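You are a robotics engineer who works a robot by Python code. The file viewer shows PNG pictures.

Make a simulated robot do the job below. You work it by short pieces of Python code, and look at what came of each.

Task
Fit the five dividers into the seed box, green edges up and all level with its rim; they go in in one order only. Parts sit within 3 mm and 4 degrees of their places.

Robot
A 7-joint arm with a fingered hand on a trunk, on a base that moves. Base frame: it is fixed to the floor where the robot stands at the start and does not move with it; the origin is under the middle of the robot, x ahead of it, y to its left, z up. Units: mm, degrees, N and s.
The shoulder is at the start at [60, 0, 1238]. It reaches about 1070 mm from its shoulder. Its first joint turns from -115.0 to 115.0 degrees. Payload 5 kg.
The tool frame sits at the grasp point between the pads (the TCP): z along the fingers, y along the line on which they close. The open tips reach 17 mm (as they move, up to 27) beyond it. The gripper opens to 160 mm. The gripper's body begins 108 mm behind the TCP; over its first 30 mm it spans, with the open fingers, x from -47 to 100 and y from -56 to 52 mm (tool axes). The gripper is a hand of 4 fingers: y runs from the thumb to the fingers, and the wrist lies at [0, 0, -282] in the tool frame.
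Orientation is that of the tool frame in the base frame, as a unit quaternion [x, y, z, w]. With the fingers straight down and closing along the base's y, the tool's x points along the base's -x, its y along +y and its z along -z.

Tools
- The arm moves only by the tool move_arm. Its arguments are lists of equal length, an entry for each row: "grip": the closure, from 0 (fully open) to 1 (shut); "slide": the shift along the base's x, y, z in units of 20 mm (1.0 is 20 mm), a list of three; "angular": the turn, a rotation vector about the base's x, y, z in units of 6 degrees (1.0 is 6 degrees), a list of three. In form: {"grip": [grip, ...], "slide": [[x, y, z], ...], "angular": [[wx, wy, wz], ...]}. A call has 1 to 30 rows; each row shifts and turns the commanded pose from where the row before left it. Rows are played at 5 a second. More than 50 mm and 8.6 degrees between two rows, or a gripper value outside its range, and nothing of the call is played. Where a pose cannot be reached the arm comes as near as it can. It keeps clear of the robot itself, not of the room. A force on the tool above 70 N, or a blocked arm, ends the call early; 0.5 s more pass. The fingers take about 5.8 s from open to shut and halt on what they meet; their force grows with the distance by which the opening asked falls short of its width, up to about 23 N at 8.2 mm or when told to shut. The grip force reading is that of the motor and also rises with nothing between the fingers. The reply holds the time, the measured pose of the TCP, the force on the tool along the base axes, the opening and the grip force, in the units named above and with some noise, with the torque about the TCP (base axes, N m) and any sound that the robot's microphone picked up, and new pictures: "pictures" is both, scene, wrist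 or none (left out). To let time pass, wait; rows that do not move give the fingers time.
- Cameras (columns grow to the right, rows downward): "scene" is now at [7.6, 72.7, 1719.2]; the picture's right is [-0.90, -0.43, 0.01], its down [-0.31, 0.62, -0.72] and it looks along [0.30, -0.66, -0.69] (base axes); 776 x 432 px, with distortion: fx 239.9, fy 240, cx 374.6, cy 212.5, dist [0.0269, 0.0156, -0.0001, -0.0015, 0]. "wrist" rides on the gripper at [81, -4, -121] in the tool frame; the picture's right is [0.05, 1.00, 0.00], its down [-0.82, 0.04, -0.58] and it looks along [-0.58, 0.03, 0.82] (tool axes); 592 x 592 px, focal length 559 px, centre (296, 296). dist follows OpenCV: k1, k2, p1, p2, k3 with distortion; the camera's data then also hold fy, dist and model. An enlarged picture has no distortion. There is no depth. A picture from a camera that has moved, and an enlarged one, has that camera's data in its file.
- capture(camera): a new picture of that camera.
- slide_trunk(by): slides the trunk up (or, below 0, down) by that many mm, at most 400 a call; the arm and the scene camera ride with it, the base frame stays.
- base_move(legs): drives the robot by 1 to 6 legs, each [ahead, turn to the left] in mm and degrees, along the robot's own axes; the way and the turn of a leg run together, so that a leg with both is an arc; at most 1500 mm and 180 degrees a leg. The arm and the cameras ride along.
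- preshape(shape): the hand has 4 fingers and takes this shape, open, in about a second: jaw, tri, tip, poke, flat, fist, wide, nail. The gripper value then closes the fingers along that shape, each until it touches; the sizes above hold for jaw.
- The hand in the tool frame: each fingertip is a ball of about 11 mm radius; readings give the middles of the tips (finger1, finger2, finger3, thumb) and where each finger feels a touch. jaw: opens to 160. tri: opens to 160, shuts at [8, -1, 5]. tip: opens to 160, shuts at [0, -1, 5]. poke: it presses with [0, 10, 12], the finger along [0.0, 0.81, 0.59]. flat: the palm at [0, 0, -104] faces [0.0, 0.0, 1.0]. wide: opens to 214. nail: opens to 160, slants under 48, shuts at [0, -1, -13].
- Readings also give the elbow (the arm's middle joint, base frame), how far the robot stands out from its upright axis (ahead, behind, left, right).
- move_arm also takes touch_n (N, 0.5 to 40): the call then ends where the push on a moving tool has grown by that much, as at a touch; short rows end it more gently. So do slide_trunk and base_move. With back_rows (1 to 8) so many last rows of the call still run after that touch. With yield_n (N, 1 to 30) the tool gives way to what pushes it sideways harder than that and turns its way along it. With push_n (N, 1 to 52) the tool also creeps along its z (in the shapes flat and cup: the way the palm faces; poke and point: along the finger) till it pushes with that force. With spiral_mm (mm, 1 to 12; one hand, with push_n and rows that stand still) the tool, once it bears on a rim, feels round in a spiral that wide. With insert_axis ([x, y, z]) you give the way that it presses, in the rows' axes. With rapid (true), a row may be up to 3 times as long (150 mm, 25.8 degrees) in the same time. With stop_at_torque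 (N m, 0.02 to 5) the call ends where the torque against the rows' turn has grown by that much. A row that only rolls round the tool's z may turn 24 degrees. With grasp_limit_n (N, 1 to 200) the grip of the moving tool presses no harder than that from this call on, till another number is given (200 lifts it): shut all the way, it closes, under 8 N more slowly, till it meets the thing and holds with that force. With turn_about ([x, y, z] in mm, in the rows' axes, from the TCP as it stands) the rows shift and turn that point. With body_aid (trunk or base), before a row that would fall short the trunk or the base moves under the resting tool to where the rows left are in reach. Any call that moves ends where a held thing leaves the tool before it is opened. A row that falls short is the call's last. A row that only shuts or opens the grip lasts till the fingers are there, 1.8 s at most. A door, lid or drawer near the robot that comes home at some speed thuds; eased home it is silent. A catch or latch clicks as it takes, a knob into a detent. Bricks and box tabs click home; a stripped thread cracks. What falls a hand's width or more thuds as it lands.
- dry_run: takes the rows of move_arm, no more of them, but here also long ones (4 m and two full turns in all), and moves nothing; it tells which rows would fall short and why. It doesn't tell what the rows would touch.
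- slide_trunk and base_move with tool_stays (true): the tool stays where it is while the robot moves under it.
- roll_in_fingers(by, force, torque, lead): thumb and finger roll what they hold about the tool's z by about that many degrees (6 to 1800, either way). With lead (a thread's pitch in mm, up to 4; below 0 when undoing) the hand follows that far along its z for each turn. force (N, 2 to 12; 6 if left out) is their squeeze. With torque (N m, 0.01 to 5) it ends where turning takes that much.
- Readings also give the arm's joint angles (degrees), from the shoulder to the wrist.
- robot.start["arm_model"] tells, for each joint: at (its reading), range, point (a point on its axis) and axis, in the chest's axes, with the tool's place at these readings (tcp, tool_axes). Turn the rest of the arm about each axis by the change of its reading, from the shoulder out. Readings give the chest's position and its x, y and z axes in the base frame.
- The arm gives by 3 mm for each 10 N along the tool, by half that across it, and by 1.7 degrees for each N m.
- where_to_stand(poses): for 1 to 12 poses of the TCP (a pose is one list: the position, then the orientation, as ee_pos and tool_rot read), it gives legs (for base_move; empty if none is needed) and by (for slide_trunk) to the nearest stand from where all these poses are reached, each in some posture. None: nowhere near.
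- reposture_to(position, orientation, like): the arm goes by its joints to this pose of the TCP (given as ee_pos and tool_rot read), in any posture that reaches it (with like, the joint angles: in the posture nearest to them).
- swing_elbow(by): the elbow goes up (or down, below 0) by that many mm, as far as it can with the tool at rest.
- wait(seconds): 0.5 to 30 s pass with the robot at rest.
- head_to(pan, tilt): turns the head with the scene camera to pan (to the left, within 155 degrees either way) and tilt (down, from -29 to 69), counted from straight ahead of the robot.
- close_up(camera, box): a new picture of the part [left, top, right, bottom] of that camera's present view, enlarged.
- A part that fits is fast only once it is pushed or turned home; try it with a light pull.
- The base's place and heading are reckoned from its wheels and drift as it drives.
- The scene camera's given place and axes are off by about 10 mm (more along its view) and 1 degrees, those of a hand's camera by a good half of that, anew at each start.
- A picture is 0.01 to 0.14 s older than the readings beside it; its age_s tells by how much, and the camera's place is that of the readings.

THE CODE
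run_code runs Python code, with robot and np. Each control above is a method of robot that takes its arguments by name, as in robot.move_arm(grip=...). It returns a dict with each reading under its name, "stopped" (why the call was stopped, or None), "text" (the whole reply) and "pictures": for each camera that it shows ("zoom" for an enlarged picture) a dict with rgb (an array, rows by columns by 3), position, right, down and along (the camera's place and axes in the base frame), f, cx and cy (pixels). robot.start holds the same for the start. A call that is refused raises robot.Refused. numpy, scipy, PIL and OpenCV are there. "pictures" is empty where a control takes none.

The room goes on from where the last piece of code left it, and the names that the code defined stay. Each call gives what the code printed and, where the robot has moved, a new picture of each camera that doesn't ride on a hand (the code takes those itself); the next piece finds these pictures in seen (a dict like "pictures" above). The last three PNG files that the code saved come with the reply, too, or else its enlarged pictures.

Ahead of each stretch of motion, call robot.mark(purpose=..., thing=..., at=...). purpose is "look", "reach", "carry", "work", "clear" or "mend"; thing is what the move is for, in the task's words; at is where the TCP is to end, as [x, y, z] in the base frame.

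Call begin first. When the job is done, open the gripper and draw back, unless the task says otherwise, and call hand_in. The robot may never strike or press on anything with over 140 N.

Request:
begin()

```text
The code runs in /workdir/runs/start0.
time_s: 0.0
ee_pos: [-22.5, -463.1, 1104.2]
tool_rot: [0.0, 1.0, -0.002, 0.0]
wrist_force: [0.2, 0.8, 1.2]
torque: [0.03, 0.02, 0.03]
grip_width: 160.1
gripper_force: 0.0
shape: jaw
fingertips: [[29.8, 90.7, 7.4], [0.1, 90.0, 5.9], [-30.6, 89.8, 6.9], [-0.6, -92.6, 3.8]]
joint angles: [78.4, 17.7, -27.9, 113.2, -4.8, 60.5, 141.4]
elbow: [70.5, -153.2, 1595.1]
trunk travel left (down, up): [-847.0, 143.0]
robot x, y, heading: [0.6, -1.5, -0.0]
stands out: [306.0, 301.0, 345.0, 571.0]
chest position: [20.1, 0.5, 1240.8]
chest axes: [[0.9999, 0.0, -0.0158], [0.0, 1.0, -0.0004], [0.0158, 0.0004, 0.9999]]
head pan, tilt: [-64.3, 43.2]
at 0 s; pictures: scene
```

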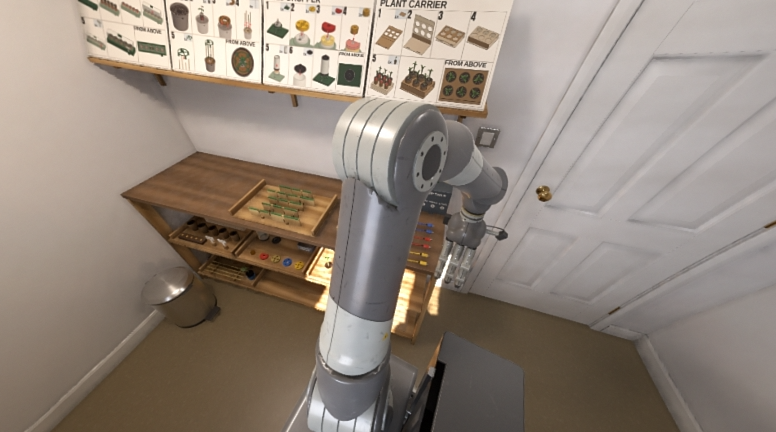

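```python
from PIL import Image
import json
def save(p,name,scale=1):
    im=Image.fromarray(np.asarray(p['rgb']).astype(np.uint8))
    if scale!=1: im=im.resize((int(im.width*scale),int(im.height*scale)),Image.LANCZOS)
    im.save(name)
print(robot.start.keys())
print(robot.start['arm_model'])
print({k:v for k,v in robot.start['pictures']['scene'].items() if k!='rgb'})
r=robot.close_up(camera='scene',box=[220,160,350,250]); save(r['pictures']['zoom'],'a.png'); print(r['text']);print({k:v for k,v in r['pictures']['zoom'].items() if k!='rgb'}, r['pictures']['zoom']['rgb'].shape)
r=robot.close_up(camera='scene',box=[70,0,270,100]); save(r['pictures']['zoom'],'b.png')
r=robot.capture(camera='wrist'); save(r['pictures']['wrist'],'c.png');print(r['text'])
```

```text
dict_keys(['stopped', 'text', 'time_s', 'ee_pos', 'tool_rot', 'wrist_force', 'torque', 'grip_width', 'gripper_force', 'shape', 'fingertips', 'joint angles', 'elbow', 'trunk travel left (down, up)', 'robot x, y, heading', 'stands out', 'chest position', 'chest axes', 'head pan, tilt', 'pictures', 'arm_model'])
{'at': [78.43, 17.68, -27.89, 113.2, -4.77, 60.49, 141.36], 'range': [[-112.0, 112.0], [-18.0, 155.0], [-147.0, 147.0], [2.0, 147.0], [-164.0, 164.0], [-164.0, 164.0], [-172.0, 172.0]], 'point': [[42.1, -0.4, -102.4], [40.5, -0.5, -2.4], [45.9, -35.0, 108.3], [47.0, -152.0, 355.7], [9.0, -268.6, 307.3], [-65.9, -463.0, 139.7], [-63.8, -463.1, 69.7]], 'axis': [[0.0158, 0.0004, -0.9999], [0.9795, 0.2006, 0.0155], [0.0459, -0.2978, 0.9535], [0.9574, -0.2593, -0.1271], [-0.2801, -0.7271, -0.6268], [0.6911, -0.5417, -0.4785], [0.0302, -0.002, -0.9995]], 'slides': [False, False, False, False, False, False, False], 'tcp': [-57.4, -463.5, -141.9], 'tool_axes': [[-0.9995, 0.0, -0.0302], [0.0001, 1.0, -0.002], [0.0302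, -0.002, -0.9995]]}
{'position': array([   7.6,   72.7, 1719.2]), 'right': array([-0.9013, -0.4329,  0.0144]), 'down': array([-0.3077,  0.6167, -0.7246]), 'along': array([ 0.3048, -0.6575, -0.6891]), 'f': 239.9, 'cx': 374.6, 'cy': 212.5, 'fy': 240.0, 'dist': array([ 0.0269,  0.0156, -0.0001, -0.0015,  0.    ]), 'model': 'radial', 'age_s': 0.038}
4.86 times; it has an f, cx and cy of its own
{'position': array([   7.6,   72.7, 1719.2]), 'right': array([-0.9013, -0.4329,  0.0144]), 'down': array([-0.3077,  0.6167, -0.7246]), 'along': array([ 0.3048, -0.6575, -0.6891]), 'f': 1164.8, 'cx': 816.7, 'cy': 254.2, 'age_s': 0.038} (436, 776, 3)
taken
at 0 s; pictures: a.png, b.png, c.png
```

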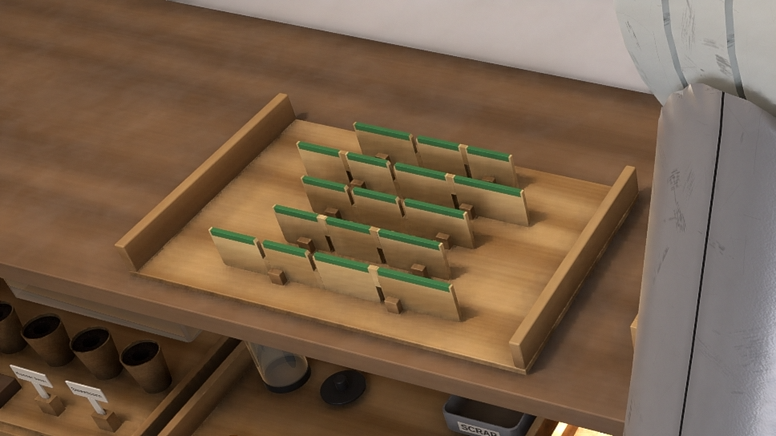

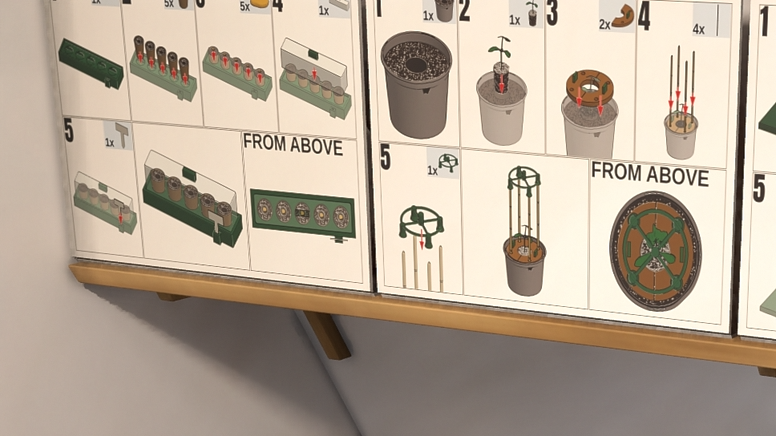

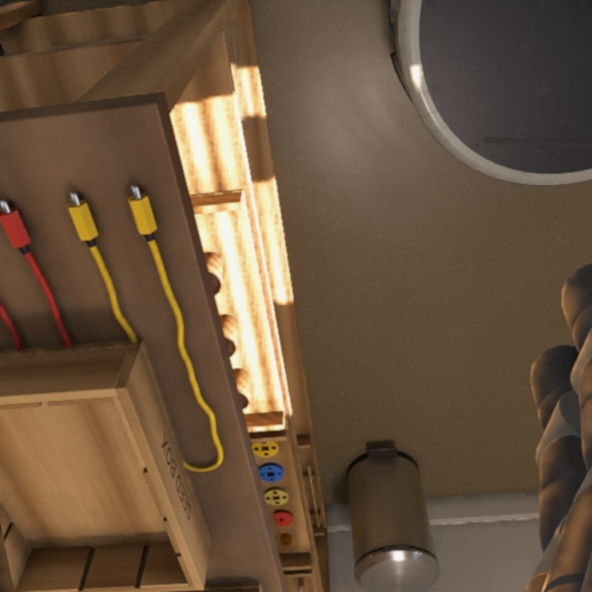

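```python
r=robot.close_up(camera='scene',box=[255,0,515,120]); save(r['pictures']['zoom'],'a.png')
r=robot.close_up(camera='scene',box=[245,180,325,230]); save(r['pictures']['zoom'],'b.png',2); print(r['text']); z0=r['pictures']['zoom']
r=robot.close_up(camera='scene',box=[380,170,520,290]); save(r['pictures']['zoom'],'c.png')
```

```text
8.75 times; it has an f, cx and cy of its own
at 0 s; pictures: a.png, b.png, c.png
```

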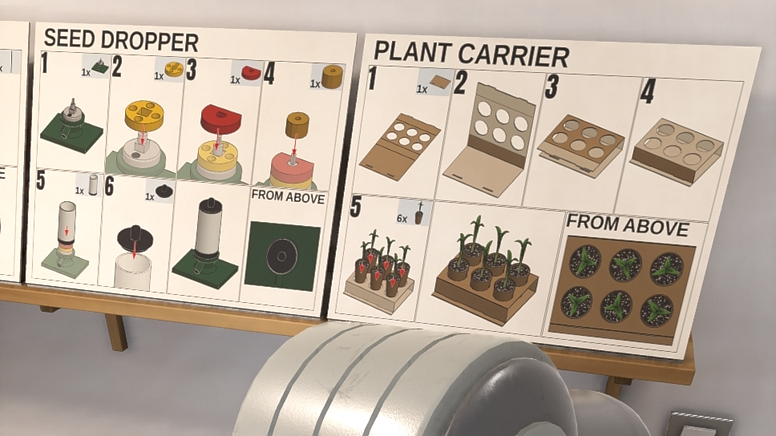

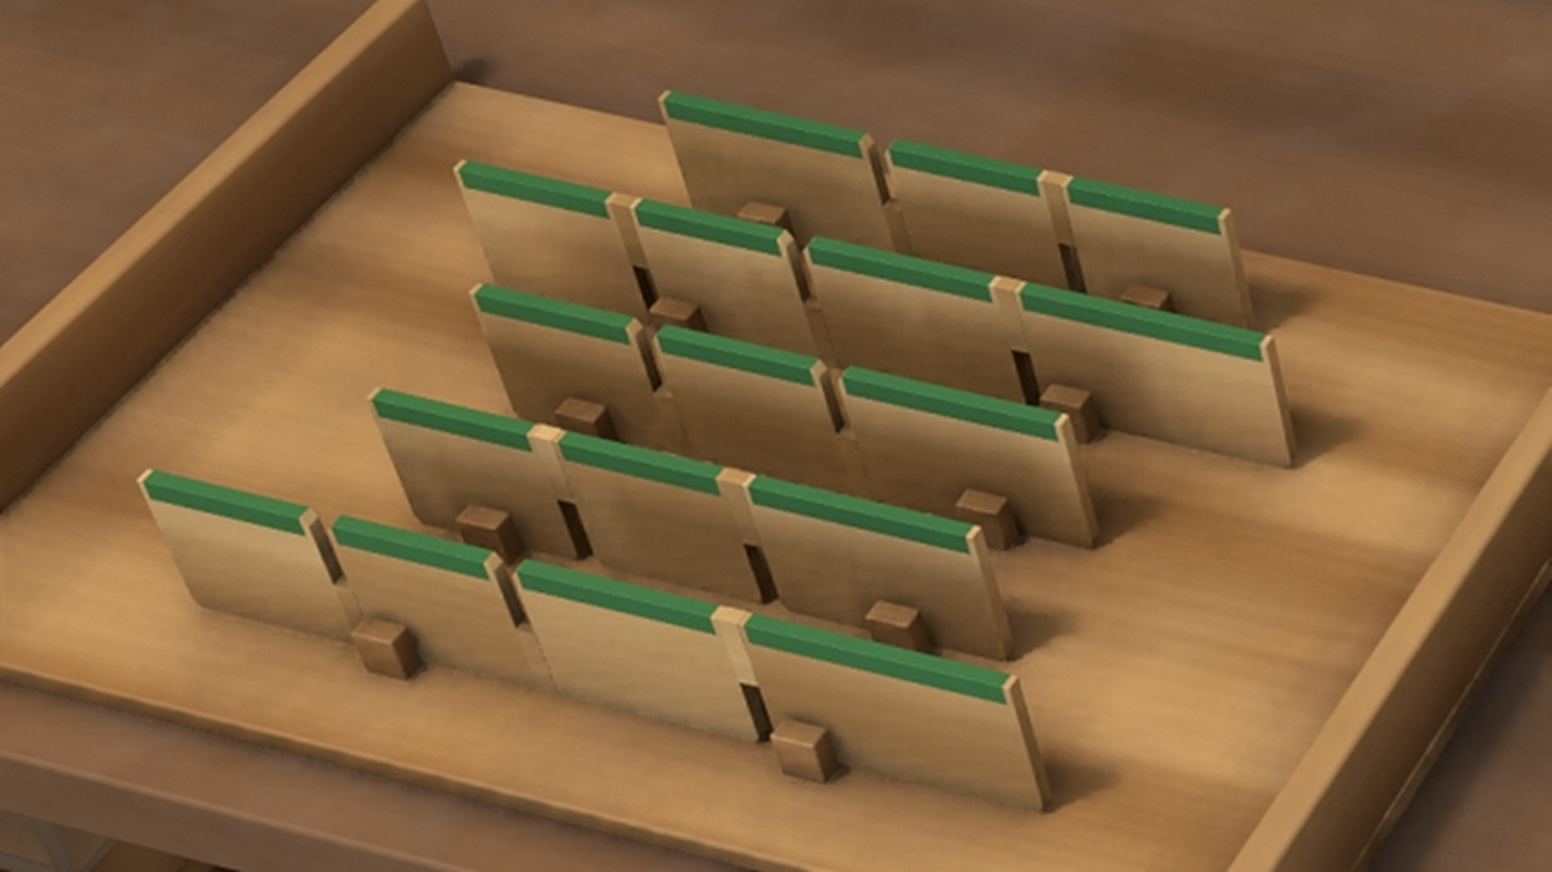

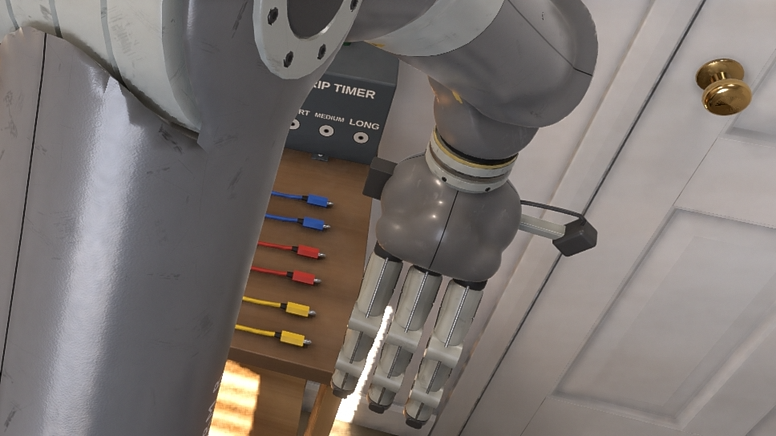

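```python
import cv2
from scipy.spatial.transform import Rotation as Rot
np.set_printoptions(precision=2,suppress=True,linewidth=160)
def ray(p,u,v):
    if 'dist' in p and p['dist'] is not None:
        K=np.array([[p['f'],0,p['cx']],[0,p.get('fy',p['f']),p['cy']],[0,0,1]])
        x,y=cv2.undistortPoints(np.array([[[u,v]]],float),K,np.array(p['dist']))[0,0]
    else: x,y=(u-p['cx'])/p['f'],(v-p['cy'])/p['f']
    d=x*np.array(p['right'])+y*np.array(p['down'])+np.array(p['along'])
    return np.array(p['position'],float),d/np.linalg.norm(d)
def onz(p,u,v,z):
    o,d=ray(p,u,v); return o+d*(z-o[2])/d[2]
def proj(p,X):
    X=np.atleast_2d(X)-np.array(p['position'])
    z=X@p['along']; return np.stack([p['cx']+p['f']*(X@p['right'])/z,p['cy']+p['f']*(X@p['down'])/z],1)
def tri(rs):
    A=np.zeros((3,3));b=np.zeros(3)
    for o,d in rs:
        M=np.eye(3)-np.outer(d,d);A+=M;b+=M@o
    X=np.linalg.solve(A,b)
    return X,[np.linalg.norm(np.cross(X-o,d)) for o,d in rs]
zc=r['pictures']['zoom']
w0=robot.capture(camera='wrist')['pictures']['wrist']
print({k:v for k,v in w0.items() if k!='rgb'})
for a,b in [((310,343),(135,187)),((315,314),(73,193)),((321,283),(4,200))]:
    print(tri([ray(zc,*a),ray(w0,*b)]))
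for z in (800,850,900):
  print(z)
  for n,(a,b) in enumerate([((146,474),(1012,680)),((376,392),(976,530)),((477,288),(1065,417)),((461,164),(1270,340)),((665,95),(1227,212))]):
    A=onz(z0,a[0]/2,a[1]/2,z);B=onz(z0,b[0]/2,b[1]/2,z);print(n+1,A,B,np.linalg.norm(A-B))
```

```text
{'position': array([-105.7, -466.2, 1225.3]), 'right': array([-0.05,  1.  , -0.  ]), 'down': array([0.82, 0.04, 0.58]), 'along': array([ 0.57,  0.03, -0.82]), 'f': 559.4, 'cx': 296.0, 'cy': 296.0, 'age_s': 0.046}
(array([  51.9 , -562.68,  868.64]), [np.float64(8.817583747042905), np.float64(8.817583747042846)])
(array([  57.48, -603.56,  871.84]), [np.float64(8.927787118639781), np.float64(8.927787118639902)])
(array([  62.65, -647.3 ,  878.42]), [np.float64(8.894605201273771), np.float64(8.894605201273748)])
800
1 [1061.82 -529.66  800.  ] [ 754.46 -578.24  800.  ] 311.1798079504311
2 [1025.59 -592.59  800.  ] [ 807.51 -627.16  800.  ] 220.80081372618326
3 [1034.4  -647.89  800.  ] [ 816.34 -683.44  800.  ] 220.93208730004673
4 [1087.82 -696.81  800.  ] [ 779.69 -745.29  800.  ] 311.92589023444555
5 [1051.96 -759.36  800.  ] [ 833.62 -794.64  800.  ] 221.1736762819533
850
1 [1004.48 -496.89  850.  ] [ 713.83 -542.84  850.  ] 294.2531430271048
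2 [ 970.21 -556.4   850.  ] [ 764.   -589.09  850.  ] 208.79032559921507
3 [ 978.54 -608.69  850.  ] [ 772.35 -642.31  850.  ] 208.91445853046196
4 [1029.06 -654.95  850.  ] [ 737.69 -700.79  850.  ] 294.95864207112726
5 [ 995.15 -714.1   850.  ] [ 788.69 -747.46  850.  ] 209.1429062492101
900
1 [ 947.13 -464.13  900.  ] [ 673.21 -507.43  900.  ] 277.3264781037786
2 [ 914.84 -520.21  900.  ] [ 720.49 -551.02  900.  ] 196.77983747224695
3 [ 922.69 -569.5   900.  ] [ 728.36 -601.18  900.  ] 196.89682976087718
4 [ 970.3  -613.09  900.  ] [ 695.69 -656.3   900.  ] 277.99139390780886
5 [ 938.34 -668.84  900.  ] [ 743.75 -700.28  900.  ] 197.1121362164666
at 0 s; pictures: none, as the robot has not moved
```

```python
r=robot.close_up(camera='wrist',box=[0,330,262,592]); wz0=r['pictures']['zoom']; save(wz0,'a.png',2)
for uv in [(120,390),(145,470),(166,518),(179,555),(190,586),(136,588),(80,590),(45,404)]:
    print(uv,onz(w0,*uv,915))
s0=robot.start['pictures']['scene']
for uv in [(122,194),(196,152),(330,247),(434,274),(445,205)]:
    print(uv,onz(s0,*uv,860))
for uv in [(415,342),(640,345),(165,315),(200,325),(470,293)]:
    print(uv,onz(s0,*uv,0))
print(onz(w0,163,94,860),onz(w0,278,590,860))
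```

```text
(120, 390) [ 207.96 -586.34  915.  ]
(145, 470) [ 303.95 -577.    915.  ]
(166, 518) [ 374.07 -564.51  915.  ]
(179, 555) [ 436.86 -556.55  915.  ]
(190, 586) [ 496.52 -548.88  915.  ]
(136, 588) [ 504.03 -607.02  915.  ]
(80, 590) [ 511.74 -667.85  915.  ]
(45, 404) [ 226.6  -647.24  915.  ]
(122, 194) [1636.85 -281.28  860.  ]
(196, 152) [1714.7  -743.15  860.  ]
(330, 247) [ 469.53 -455.04  860.  ]
(434, 274) [  11.03 -526.16  860.  ]
(445, 205) [  72.74 -969.88  860.  ]
(415, 342) [  -9.19 -567.94    0.  ]
(640, 345) [-1294.17 -1217.51     0.  ]
(165, 315) [1617.19    4.14    0.  ]
(200, 325) [1345.68  -45.35    0.  ]
(470, 293) [ -278.62 -1085.86     0.  ]
[  -1.63 -546.64  860.  ] [ 606.59 -452.7   860.  ]
at 0 s; pictures: a.png
```

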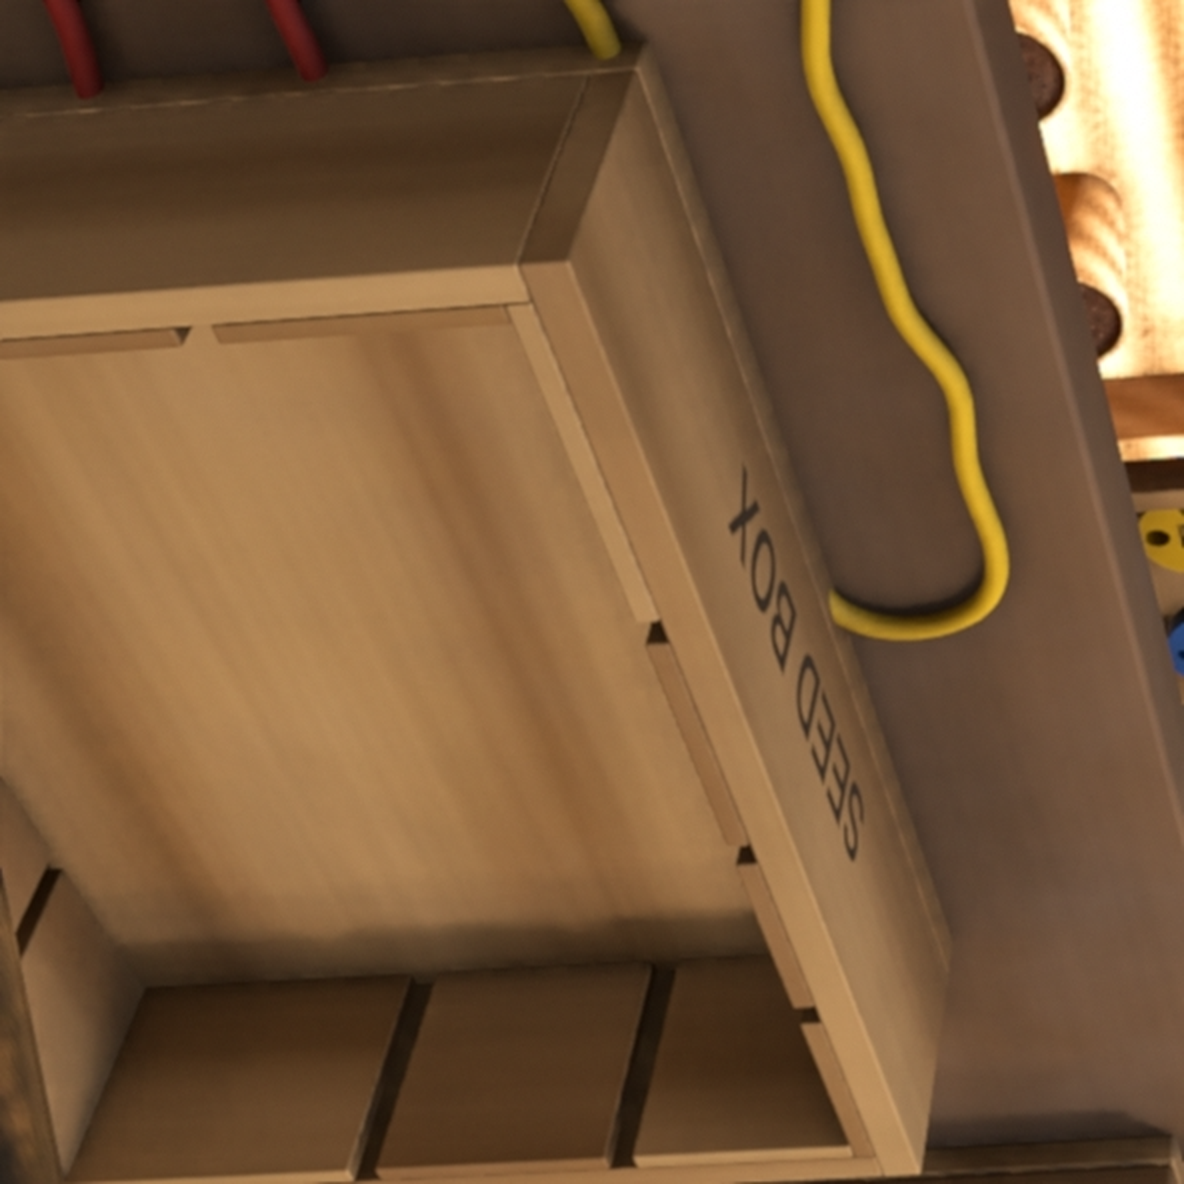

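```python
robot.mark(purpose='reach',thing='dividers and seed box',at=[75,35,1104])
r=robot.base_move(legs=[[510,0],[45,-95]]); print(r['text'])
r=robot.head_to(pan=5,tilt=50); print(r['text'])
print({k:v for k,v in r['pictures']['scene'].items() if k!='rgb'})
```

```text
time_s: 7.2
ee_pos: [87.2, 90.5, 1103.2]
tool_rot: [0.774, 0.633, -0.001, -0.003]
wrist_force: [0.1, -0.9, 0.1]
torque: [-0.03, 0.02, 0.0]
grip_width: 160.1
gripper_force: 0.0
shape: jaw
fingertips: [[29.7, 89.9, 5.7], [0.0, 89.6, 6.3], [-30.6, 89.8, 6.9], [-0.6, -92.6, 3.8]]
joint angles: [75.9, 16.9, -27.9, 113.7, -6.2, 60.3, 144.8]
elbow: [376.0, -72.9, 1599.4]
trunk travel left (down, up): [-847.0, 143.0]
robot x, y, heading: [536.4, -25.4, -101.4]
stands out: [302.0, 302.0, 345.0, 572.0]
chest position: [536.1, -24.6, 1238.7]
chest axes: [[-0.1972, -0.9804, 0.0004], [0.9804, -0.1972, 0.0001], [0.0, 0.0004, 1.0]]
head pan, tilt: [-64.4, 43.2]
time_s: 9.0
ee_pos: [87.4, 90.3, 1103.1]
tool_rot: [0.773, 0.634, -0.001, -0.002]
wrist_force: [-0.6, -1.0, -0.8]
torque: [0.03, -0.01, 0.02]
grip_width: 160.1
gripper_force: 0.1
shape: jaw
fingertips: [[29.7, 89.9, 5.7], [0.0, 89.6, 6.3], [-30.6, 89.8, 6.9], [-0.6, -92.6, 3.8]]
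joint angles: [76.0, 16.9, -28.0, 113.8, -6.2, 60.2, 144.7]
elbow: [376.0, -72.9, 1599.4]
trunk travel left (down, up): [-847.0, 143.0]
robot x, y, heading: [536.3, -25.5, -101.3]
stands out: [302.0, 302.0, 345.0, 571.0]
chest position: [535.9, -25.0, 1238.7]
chest axes: [[-0.1959, -0.9806, 0.0], [0.9806, -0.1959, 0.0001], [-0.0001, 0.0, 1.0]]
head pan, tilt: [5.1, 50.0]
{'position': array([ 692.2,  -83.8, 1705.2]), 'right': array([-0.99,  0.11, -0.  ]), 'down': array([ 0.08,  0.76, -0.64]), 'along': array([-0.07, -0.64, -0.77]), 'f': 239.9, 'cx': 374.6, 'cy': 212.5, 'fy': 240.0, 'dist': array([ 0.03,  0.02, -0.  , -0.  ,  0.  ]), 'model': 'radial', 'age_s': 0.019}
at 9 s; pictures: scene
```

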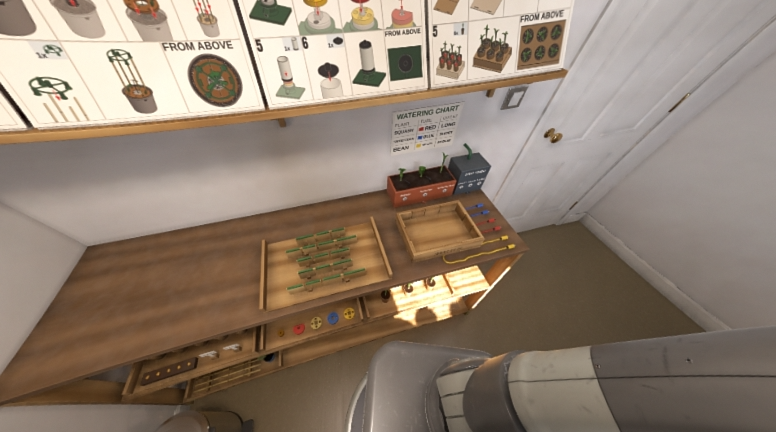

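```python
sb=robot.close_up(camera='scene',box=[390,196,490,264]); print(sb['text']); sb=sb['pictures']['zoom']; save(sb,'a.png',2)
st=robot.close_up(camera='scene',box=[275,224,385,298]); print(st['text']); st=st['pictures']['zoom']; save(st,'b.png',2)
sa=robot.close_up(camera='scene',box=[250,130,540,320])['pictures']['zoom']; save(sa,'c.png',2)
s1=seen['scene']
```

```text
6.43 times; it has an f, cx and cy of its own
5.91 times; it has an f, cx and cy of its own
at 9 s; pictures: a.png, b.png, c.png
```

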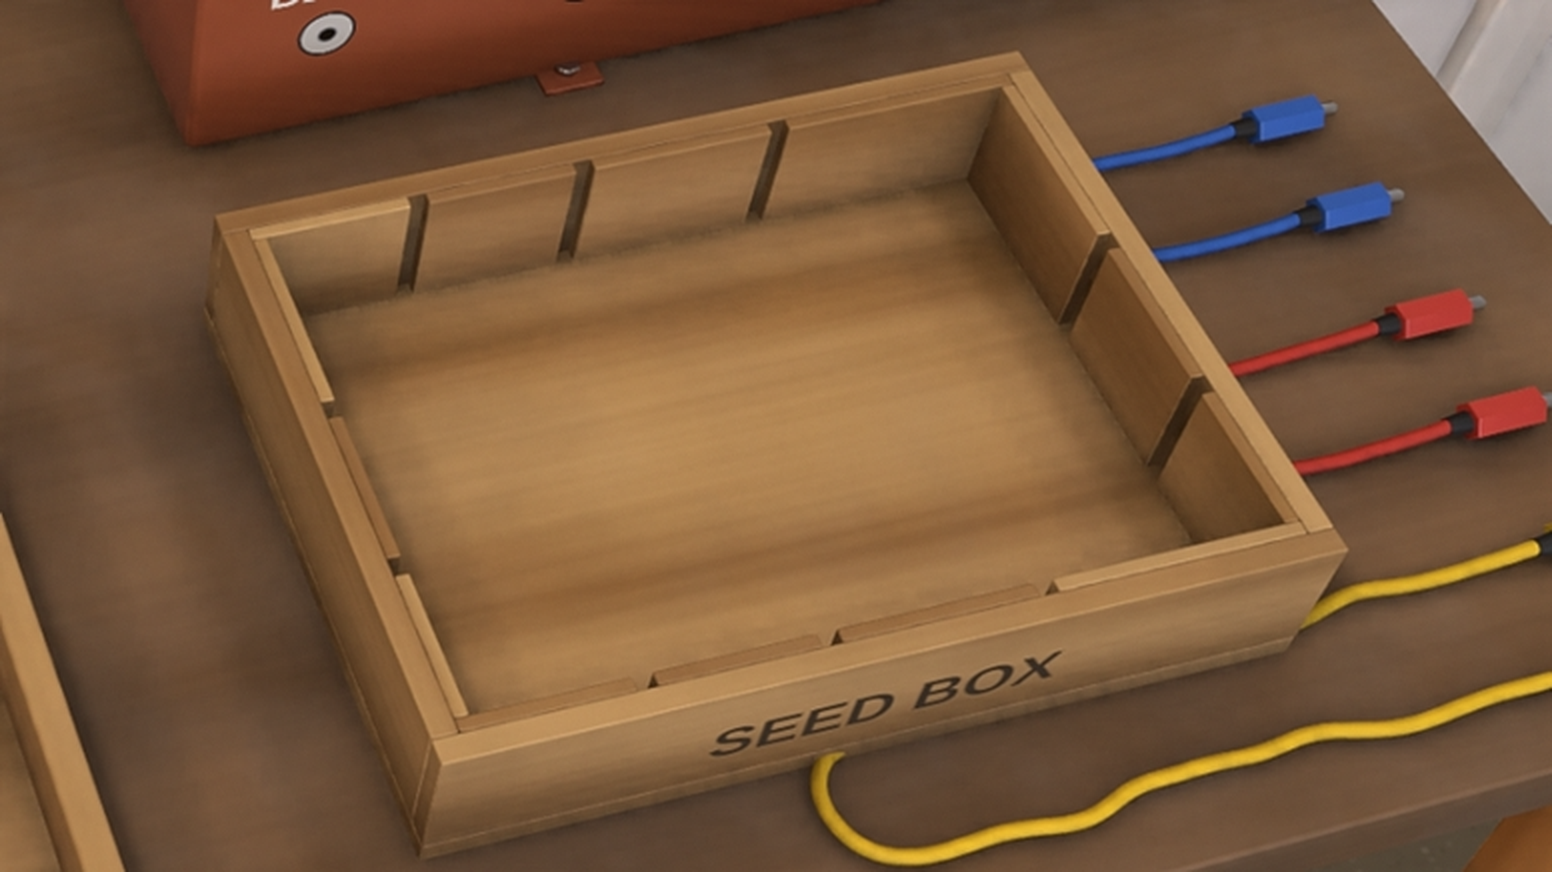

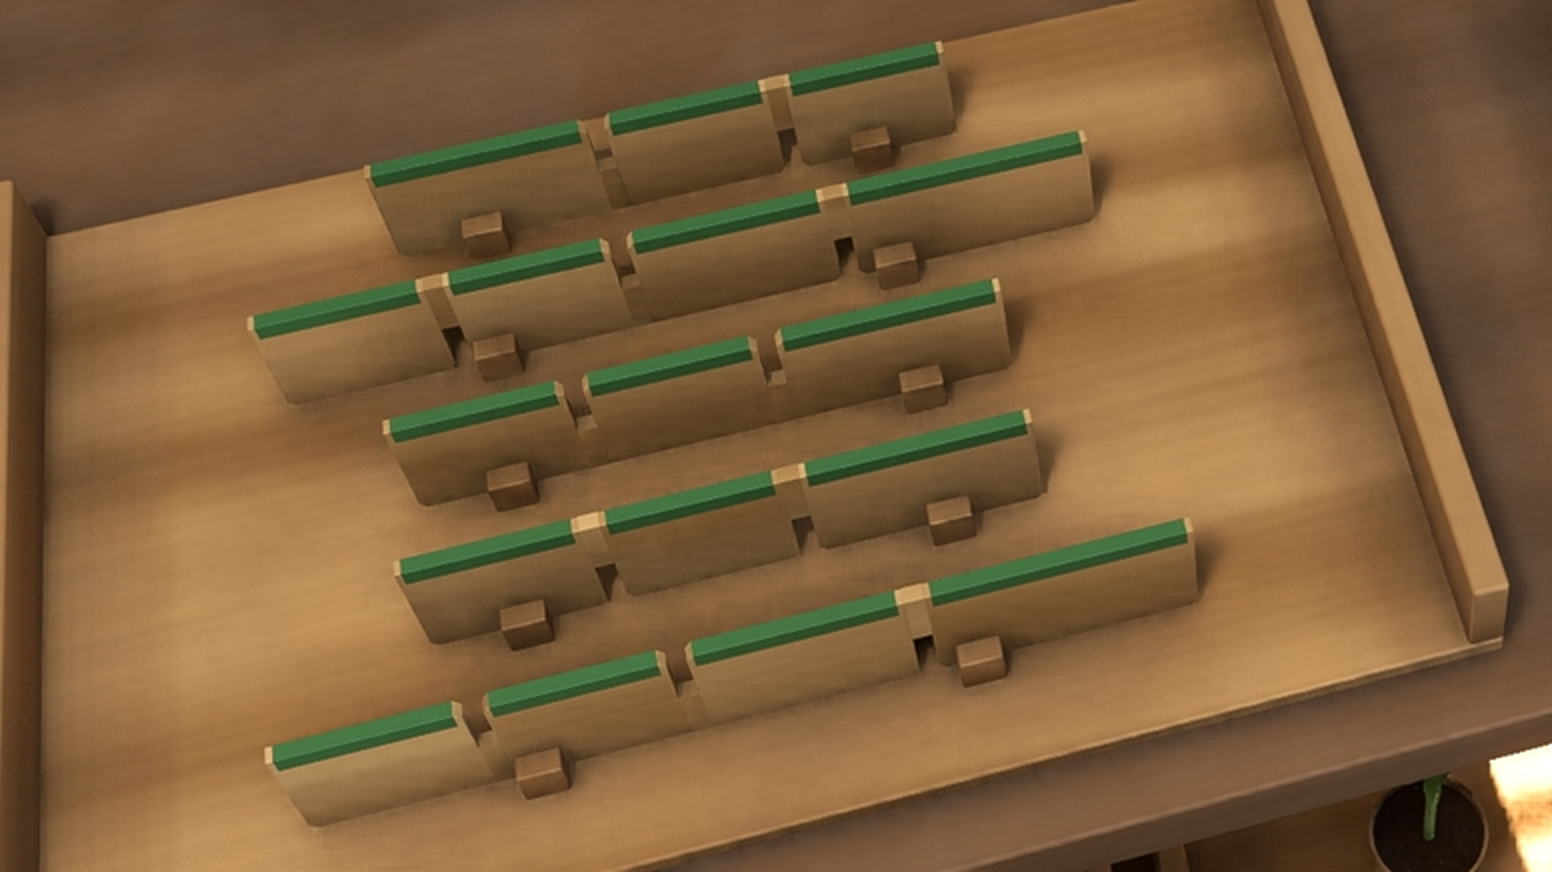

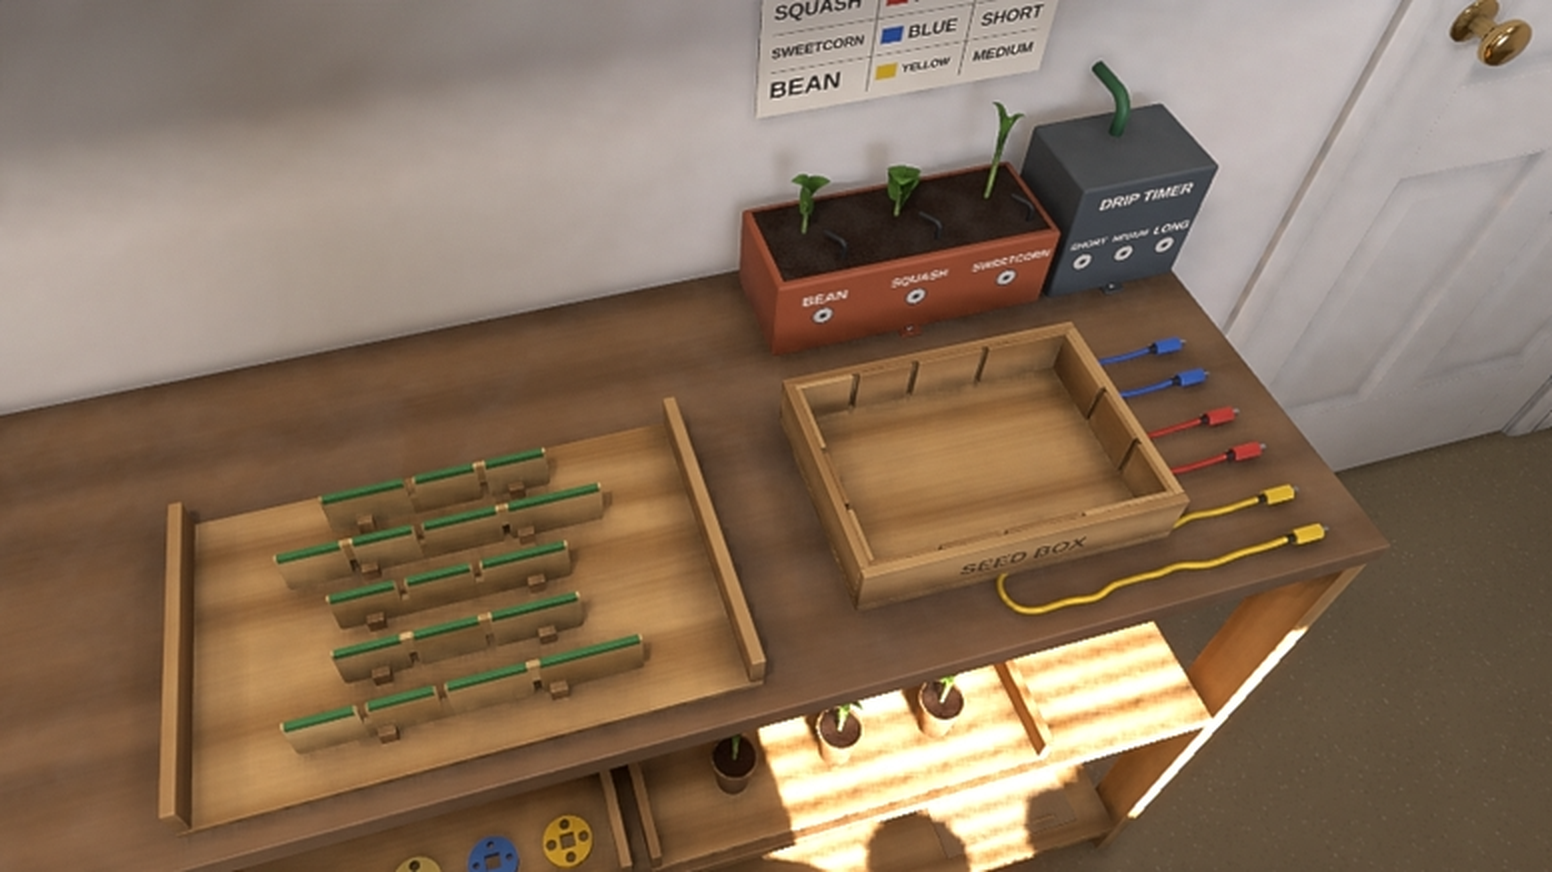

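```python
def P2(p,u,v,z,s=2): return onz(p,(u+.5)/s-.5,(v+.5)/s-.5,z)
Z=915
cor=dict(bl=(217,216),br=(1019,52),fr=(1348,549),fl=(441,762))
C={k:P2(sb,*v,Z) for k,v in cor.items()}; print(C)
for a,b in [('br','bl'),('fr','fl'),('bl','fl'),('br','fr')]:
    d=C[b]-C[a]; print(a,b,np.linalg.norm(d),np.degrees(np.arctan2(d[1],d[0])))
gro=dict(Ab=(418,197),Bb=(583,163),Cb=(778,123),Af=(645,685),Bf=(829,641),Cf=(1046,591),Kl=(331,410),Fl=(396,566),Kr=(1108,242),Fr=(1202,385))
for k,v in gro.items(): print(k,P2(sb,*v,Z))
dv={1:[(265,753),(471,707),(674,650),(912,594),(1190,524)],2:[(394,568),(587,520),(788,472),(1029,415)],3:[(383,426),(572,383),(765,339),(998,285)],4:[(248,322),(432,282),(617,240),(832,192),(1084,135)],5:[(364,171),(593,121),(774,82),(941,46)]}
for k,v in dv.items():
    Q=[P2(st,*q,Z) for q in v]; d=Q[0]-Q[-1]
    print(k,(Q[0]+Q[-1])/2,np.degrees(np.arctan2(d[1],d[0])),[round(np.linalg.norm(q-Q[0]),1) for q in Q])
# heights by the two stands
for a,b in [((146,474),(265,753)),((1012,680),(1190,524)),((665,95),(364,171)),((1227,212),(941,46))]:
    print(tri([ray(z0,a[0]/2,a[1]/2),ray(st,b[0]/2,b[1]/2)]))
print('shelf',tri([ray(s0,487,113),ray(s1,568,70)]))
```

```text
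{'bl': array([ 528.37, -730.67,  915.  ]), 'br': array([ 237.24, -774.03,  915.  ]), 'fr': array([ 206.07, -561.67,  915.  ]), 'fl': array([ 497.99, -519.06,  915.  ])}
br bl 294.3454211157363 8.471057022404834
fr fl 295.01358004366637 8.303319874037118
bl fl 213.77967161787922 98.1708932413943
br fr 214.6408864825255 98.35011832823983
Ab [ 459.9  -731.55  915.  ]
Bb [ 401.18 -740.32  915.  ]
Cb [ 330.36 -750.82  915.  ]
Af [ 432.4  -537.95  915.  ]
Bf [ 373.75 -546.86  915.  ]
Cf [ 303.17 -556.97  915.  ]
Kl [ 505.74 -647.47  915.  ]
Fl [ 497.21 -587.25  915.  ]
Kr [ 236.46 -687.45  915.  ]
Fr [ 227.35 -626.98  915.  ]
1 [ 817.37 -464.65  915.  ] 8.992683497639069 [np.float64(0.0), np.float64(58.4), np.float64(117.6), np.float64(188.5), np.float64(274.2)]
2 [ 825.11 -513.18  915.  ] 9.141323730322023 [np.float64(0.0), np.float64(57.8), np.float64(119.3), np.float64(195.0)]
3 [ 832.96 -561.85  915.  ] 8.931025305421523 [np.float64(0.0), np.float64(58.5), np.float64(119.5), np.float64(195.1)]
4 [ 840.69 -610.96  915.  ] 9.083814292978694 [np.float64(0.0), np.float64(58.0), np.float64(117.6), np.float64(188.5), np.float64(274.0)]
5 [ 848.59 -659.62  915.  ] 9.104162514570314 [np.float64(0.0), np.float64(75.9), np.float64(137.3), np.float64(195.2)]
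(array([ 961.11, -464.12,  886.69]), [np.float64(7.680333278563249), np.float64(7.680333278563108)])
(array([ 679.97, -506.02,  890.38]), [np.float64(6.927070381824529), np.float64(6.927070381824562)])
(array([ 954.72, -674.96,  883.14]), [np.float64(7.02109596886964), np.float64(7.021095968869516)])
(array([ 753.25, -703.77,  887.02]), [np.float64(6.537930720468929), np.float64(6.53793072046908)])
shelf (array([  18.1 , -832.51, 1404.69]), [np.float64(0.5056160623985), np.float64(0.5056160623981942)])
at 9 s; pictures: none, as the robot has not moved
```

```python
for a,b in [((295,105),(283,125)),((349,76),(406,60)),((241,59),(215,82)),((464,85),(540,45)),((487,137),(514,97)),((363,96),(430,90)),((263,84),(267,108))]:
    print(tri([ray(s0,*a),ray(s1,*b)]))
state=r
def upd(r):
    global state
    state=r; return r
def Rpsi(psi):
    c,s=np.cos(np.radians(psi)),np.sin(np.radians(psi))
    x=np.array([c,s,0]);z=np.array([0,0,-1.]);return Rot.from_matrix(np.stack([x,np.cross(z,x),z],1))
def psi_of(q):
    M=Rot.from_quat(q).as_matrix(); return np.degrees(np.arctan2(M[1,0],M[0,0]))
print(psi_of(state['tool_rot']),state['tool_rot'],state['ee_pos'])
poses=[[833,-562,905,*Rpsi(9).as_quat()],[848,-660,905,*Rpsi(9).as_quat()],[317,-654,905,*Rpsi(98).as_quat()],[446,-635,905,*Rpsi(278).as_quat()],[360,-607,905,*Rpsi(8).as_quat()]]
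print(robot.where_to_stand(poses=[[float(x) for x in p] for p in poses])['text'])
```

```text
(array([ 929.81, -911.47, 1248.32]), [np.float64(5.389730798293612), np.float64(5.389730798293531)])
(array([ 528.74, -801.38, 1464.96]), [np.float64(3.5384492533182628), np.float64(3.53844925331839)])
(array([1000.52, -737.64, 1463.55]), [np.float64(8.591004249228673), np.float64(8.591004249228902)])
(array([ 118.46, -869.2 , 1465.72]), [np.float64(2.5919455649895933), np.float64(2.591945564989506)])
(array([  -12.  , -1058.22,  1226.15]), [np.float64(1.8068975802361165), np.float64(1.8068975802357965)])
(array([ 458.04, -773.05, 1405.84]), [np.float64(4.618759619162551), np.float64(4.618759619163137)])
(array([ 903.36, -726.66, 1396.47]), [np.float64(1.8922220323681112), np.float64(1.8922220323685506)])
78.71579006015257 [0.773, 0.634, -0.001, -0.002] [87.4, 90.3, 1103.1]
legs: [[75.0, 0.0]]
by: 0.0
at 9 s; pictures: scene
```

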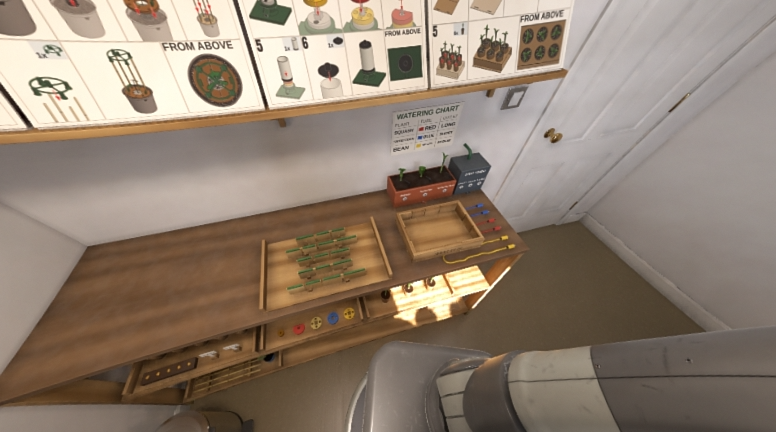

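```python
for p in poses: print(p[:3],robot.where_to_stand(poses=[[float(x) for x in p]])['text'].replace('\n',' '))
am=robot.start['arm_model']
def fk(q,st=None):
    st=st or state
    R=np.eye(3);t=np.zeros(3);pts=[]
    for i in range(7):
        a=np.array(am['axis'][i]);p=np.array(am['point'][i])
        pts.append(R@p+t)
        Ri=Rot.from_rotvec(a/np.linalg.norm(a)*np.radians(q[i]-am['at'][i])).as_matrix()
        t=t+R@(p-Ri@p);R=R@Ri
    Cx=np.array(st['chest axes']).T;c=np.array(st['chest position'])
    return Cx@(R@np.array(am['tcp'])+t)+c, Cx@R@np.array(am['tool_axes']).T,[Cx@p+c for p in pts]
print(fk(state['joint angles'])[:2])
def rows_from(wps,p0,psi0,g):
    G=[];S=[];A=[]
    for p,psi in wps:
        G.append(g);S.append(((np.array(p)-p0)/20).tolist());A.append([0,0,(psi-psi0)/6]);p0=np.array(p);psi0=psi
    return dict(grip=G,slide=S,angular=A)
p0=np.array(state['ee_pos']);ps=psi_of(state['tool_rot'])
w=[([150,-350,1100],90),([317,-600,1050],98),([833,-562,1000],9),([833,-562,905],9),([833,-562,990],9),([317,-654,990],98),([317,-654,905],98),([317,-654,990],98),([848,-660,990],9),([848,-660,905],9),([848,-660,990],9),([446,-635,990],-82),([446,-635,905],-82)]
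print(robot.dry_run(**rows_from(w,p0,ps,0))['text'])
```

```text
[833, -562, 905] legs: [] by: 0.0
[848, -660, 905] legs: [[75.0, 0.0]] by: 0.0
[317, -654, 905] legs: [] by: 0.0
[446, -635, 905] legs: [] by: 0.0
[360, -607, 905] legs: [] by: 0.0
(array([  90.41,  108.28, 1099.48]), array([[ 0.2 ,  0.98, -0.  ],
       [ 0.98, -0.2 , -0.01],
       [-0.01, -0.  , -1.  ]]))
would fall short: row 3, 4, 5, 6, 9, 10, 11, 12, 13 (row 3: the arm would meet the robot's body; short by 327.0 mm and 57.0 degrees; another posture of the arm reaches the last pose; with body_aid the robot looks for a place from which the rows are in reach)
fingertips at the last pose, as now bent (base frame): [[361.0, -677.0, 899.0], [357.0, -648.0, 899.0], [353.0, -618.0, 898.0], [537.0, -623.0, 901.0]]
at 9 s; pictures: scene
```

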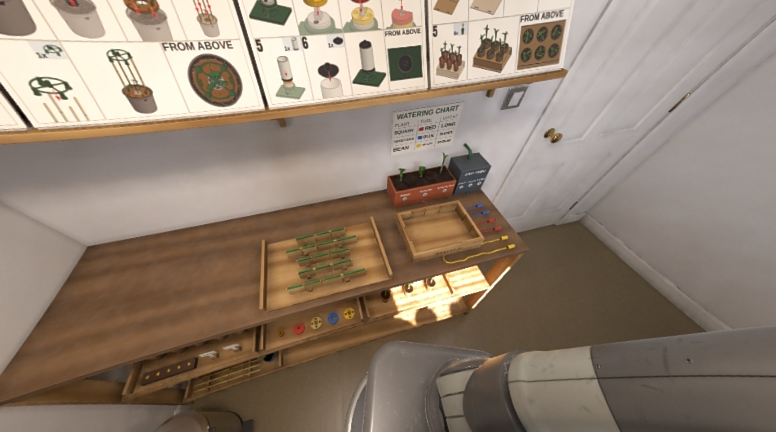

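```python
def dry(w,g=0.75):
    return robot.dry_run(**rows_from(w,np.array(state['ee_pos']),psi_of(state['tool_rot']),g))['text'].split('\n')[0]
for psi in (9,189,98):
    w=[([150,-350,1100],(psi+79)/2),([317,-600,1050],psi)]+[([x,-570,1000],psi) for x in (450,550,600,650,700,750,800,833)]+[([833,-562,905],psi)]
    print(psi,dry(w))
for psi in (9,189):
  for p in [[817,-465,905],[825,-513,905],[833,-562,905],[840,-611,905],[848,-660,905],[848,-660,990],[817,-465,1000]]:
    print(psi,p,robot.where_to_stand(poses=[[float(x) for x in [*p,*Rpsi(psi).as_quat()]]])['text'].replace('\n',' '))
```

```text
9 would fall short: row 2, 3, 4, 5, 6, 7, 8, 9, 10, 11 (row 2: joint 6, 7 at its end (1 is at the shoulder); short by 125.0 mm and 14.0 degrees; another posture of the arm reaches the last pose; with body_aid the robot looks for a place from which the rows are in reach)
189 every row is in reach
98 would fall short: row 8, 9, 10, 11 (row 8: the arm would meet the robot's body; short by 34.0 mm and 0.0 degrees; another posture of the arm reaches the last pose; with body_aid the robot looks for a place from which the rows are in reach)
9 [817, -465, 905] legs: [] by: 0.0
9 [825, -513, 905] legs: [] by: 0.0
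9 [833, -562, 905] legs: [] by: 0.0
9 [840, -611, 905] legs: [] by: 0.0
9 [848, -660, 905] legs: [[75.0, 0.0]] by: 0.0
9 [848, -660, 990] legs: [[0.0, -90.0], [-75.0, 0.0], [0.0, 90.0]] by: 0.0
9 [817, -465, 1000] legs: [] by: 0.0
189 [817, -465, 905] legs: [] by: 0.0
189 [825, -513, 905] legs: [] by: 0.0
189 [833, -562, 905] legs: [] by: 0.0
189 [840, -611, 905] legs: [] by: 0.0
189 [848, -660, 905] legs: [[75.0, 0.0]] by: 0.0
189 [848, -660, 990] legs: [[0.0, -90.0], [-75.0, 0.0], [0.0, 90.0]] by: 0.0
189 [817, -465, 1000] legs: [] by: 0.0
at 9 s; pictures: scene
```

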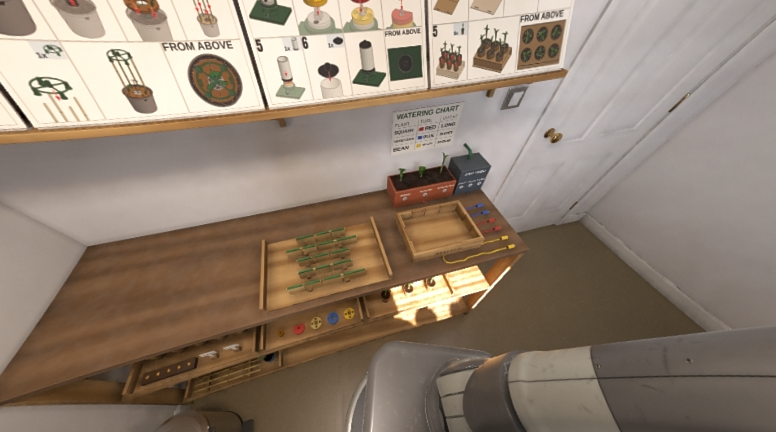

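```python
D={1:[817,-465],2:[825,-513],3:[833,-562],4:[841,-611],5:[849,-660]}
T={3:([317,-654],90),1:([362,-607],0),5:([446,-635],-90),4:([371,-667],0),2:([387,-643],90)}
for base in (189,369):
  for k in (3,1,5,4,2):
    t,dp=T[k]
    w=[([150,-350,1100],140),([317,-600,1050],189),(D[k]+[990],base),(D[k]+[900],base),(D[k]+[990],base),(t+[990],base+dp),(t+[900],base+dp)]
    print(base,k,dry(w))
```

```text
189 3 every row is in reach
189 1 every row is in reach
189 5 every row is in reach
189 4 every row is in reach
189 2 every row is in reach
369 3 every row is in reach
369 1 every row is in reach
369 5 every row is in reach
369 4 every row is in reach
369 2 every row is in reach
at 9 s; pictures: scene
```

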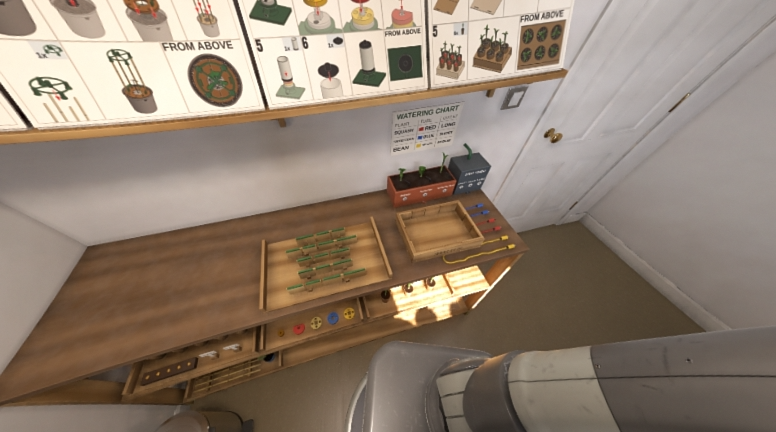

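```python
from scipy.interpolate import PchipInterpolator
cmd=dict(p=np.array(state['ee_pos'],float),R=Rot.from_quat(state['tool_rot']),g=0.0,psi=psi_of(state['tool_rot']))
def brief(r):
    M=Rot.from_quat(r['tool_rot']).as_matrix()
    print('t',r['time_s'],'p',r['ee_pos'],'psi %.2f'%psi_of(r['tool_rot']),'z',np.round(M[:,2],4).tolist(),'F',r['wrist_force'],'T',r['torque'],'w',r['grip_width'],'gf',r['gripper_force'],'stop',r['stopped'])
def play(Ps,Rs,gs,dry=False,**kw):
    p,R=cmd['p'],cmd['R'];S=[];A=[]
    for P,Q in zip(Ps,Rs):
        S.append(((np.array(P)-p)/20).tolist());A.append((np.degrees((Q*R.inv()).as_rotvec())/6).tolist());p,R=np.array(P,float),Q
    rows=dict(grip=[float(g) for g in gs],slide=S,angular=A)
    if dry: return robot.dry_run(**rows)['text']
    r=upd(robot.move_arm(**rows,**kw))
    cmd.update(p=p,R=R,g=gs[-1])
    if r['stopped']: cmd.update(p=np.array(r['ee_pos'],float),R=Rot.from_quat(r['tool_rot']))
    brief(r);return r
def path(wps,step=38,astep=7.8,tilt=None):
    # wps: [x,y,z,psi]; smooth path with eased ends
    W=np.array([[*cmd['p'],cmd['psi']]]+[list(w) for w in wps],float)
    d=np.maximum(np.linalg.norm(np.diff(W[:,:3],axis=0),axis=1)/step,np.abs(np.diff(W[:,3]))/astep)+1e-6
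    s=np.r_[0,np.cumsum(d)];f=PchipInterpolator(s,W);ss=np.linspace(0,s[-1],800);F=f(ss)
    c=np.r_[0,np.cumsum(np.maximum(np.linalg.norm(np.diff(F[:,:3],axis=0),axis=1)/step,np.abs(np.diff(F[:,3]))/astep)+1e-9)]
    n=int(np.ceil(c[-1]+1.0));w=np.ones(n);w[0]=w[-1]=.5
    F=f(np.interp(np.cumsum(w)/w.sum()*c[-1],c,ss))
    e0=(Rpsi(cmd['psi']).inv()*cmd['R']).as_rotvec(); e1=np.zeros(3) if tilt is None else np.radians(tilt)
    u=np.cumsum(w)/w.sum()
    return F[:,:3],[Rpsi(a)*Rot.from_rotvec(e0*(1-k)+e1*k) for a,k in zip(F[:,3],u)],F[:,3]
def go(wps,g=None,step=38,astep=7.8,tilt=None,dry=False,**kw):
    Ps,Rs,ps=path(wps,step,astep,tilt); g=cmd['g'] if g is None else g
    assert len(Ps)<=30,len(Ps)
    r=play(Ps,Rs,[g]*len(Ps),dry=dry,**kw)
    if not dry:
        a=psi_of(cmd['R'].as_quat()); cmd['psi']=a+360*round((ps[-1]-a)/360)
    return r
views=[]
def keep(r,name):
    p=dict(r['pictures']['wrist']);p['ee']=np.array(state['ee_pos']);p['q']=np.array(state['tool_rot']);p['name']=name;p['tips']=state['fingertips'];views.append(p);return p
print(go([[70,-250,1103,115],[215,-560,1095,160]],g=0.8,dry=True))
robot.mark(purpose='reach',thing='first divider (short, both slots up)',at=[833,-562,990])
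r=go([[70,-250,1103,115],[215,-560,1095,160]],g=0.8,pictures='wrist');print(r['text'])
v=keep(r,'b1');save(v,'a.png',2)
```

```text
every row is in reach
fingertips at the last pose, as now bent (base frame): [[218.0, -465.0, 1089.0], [246.0, -476.0, 1089.0], [274.0, -486.0, 1088.0], [183.0, -647.0, 1091.0]]
t 13.5 p [214.2, -561.0, 1095.2] psi 159.85 z [-0.0045, 0.0089, -1.0] F [-0.1, 0.5, 0.5] T [0.01, 0.01, 0.04] w 32.6 gf 0.1 stop None
time_s: 13.5
ee_pos: [214.2, -561.0, 1095.2]
tool_rot: [0.175, 0.985, 0.004, -0.003]
wrist_force: [-0.1, 0.5, 0.5]
torque: [0.01, 0.01, 0.04]
grip_width: 32.6
gripper_force: 0.1
shape: jaw
fingertips: [[29.9, 26.5, 6.0], [0.2, 25.5, 5.9], [-30.1, 26.8, 6.1], [-0.1, -29.1, 4.1]]
joint angles: [26.3, 28.7, 6.1, 94.7, -22.2, 67.0, 151.7]
elbow: [394.0, -261.9, 1561.2]
joints allow a turn about the tool's z of: [120.0, -350.0]
trunk travel left (down, up): [-847.0, 143.0]
robot x, y, heading: [536.3, -25.5, -101.3]
stands out: [672.0, 302.0, 345.0, 345.0]
chest position: [535.9, -25.1, 1239.2]
chest axes: [[-0.196, -0.9806, -0.0001], [0.9806, -0.196, 0.0001], [-0.0001, 0.0, 1.0]]
head pan, tilt: [5.1, 50.0]
at 13 s; pictures: scene, a.png
```

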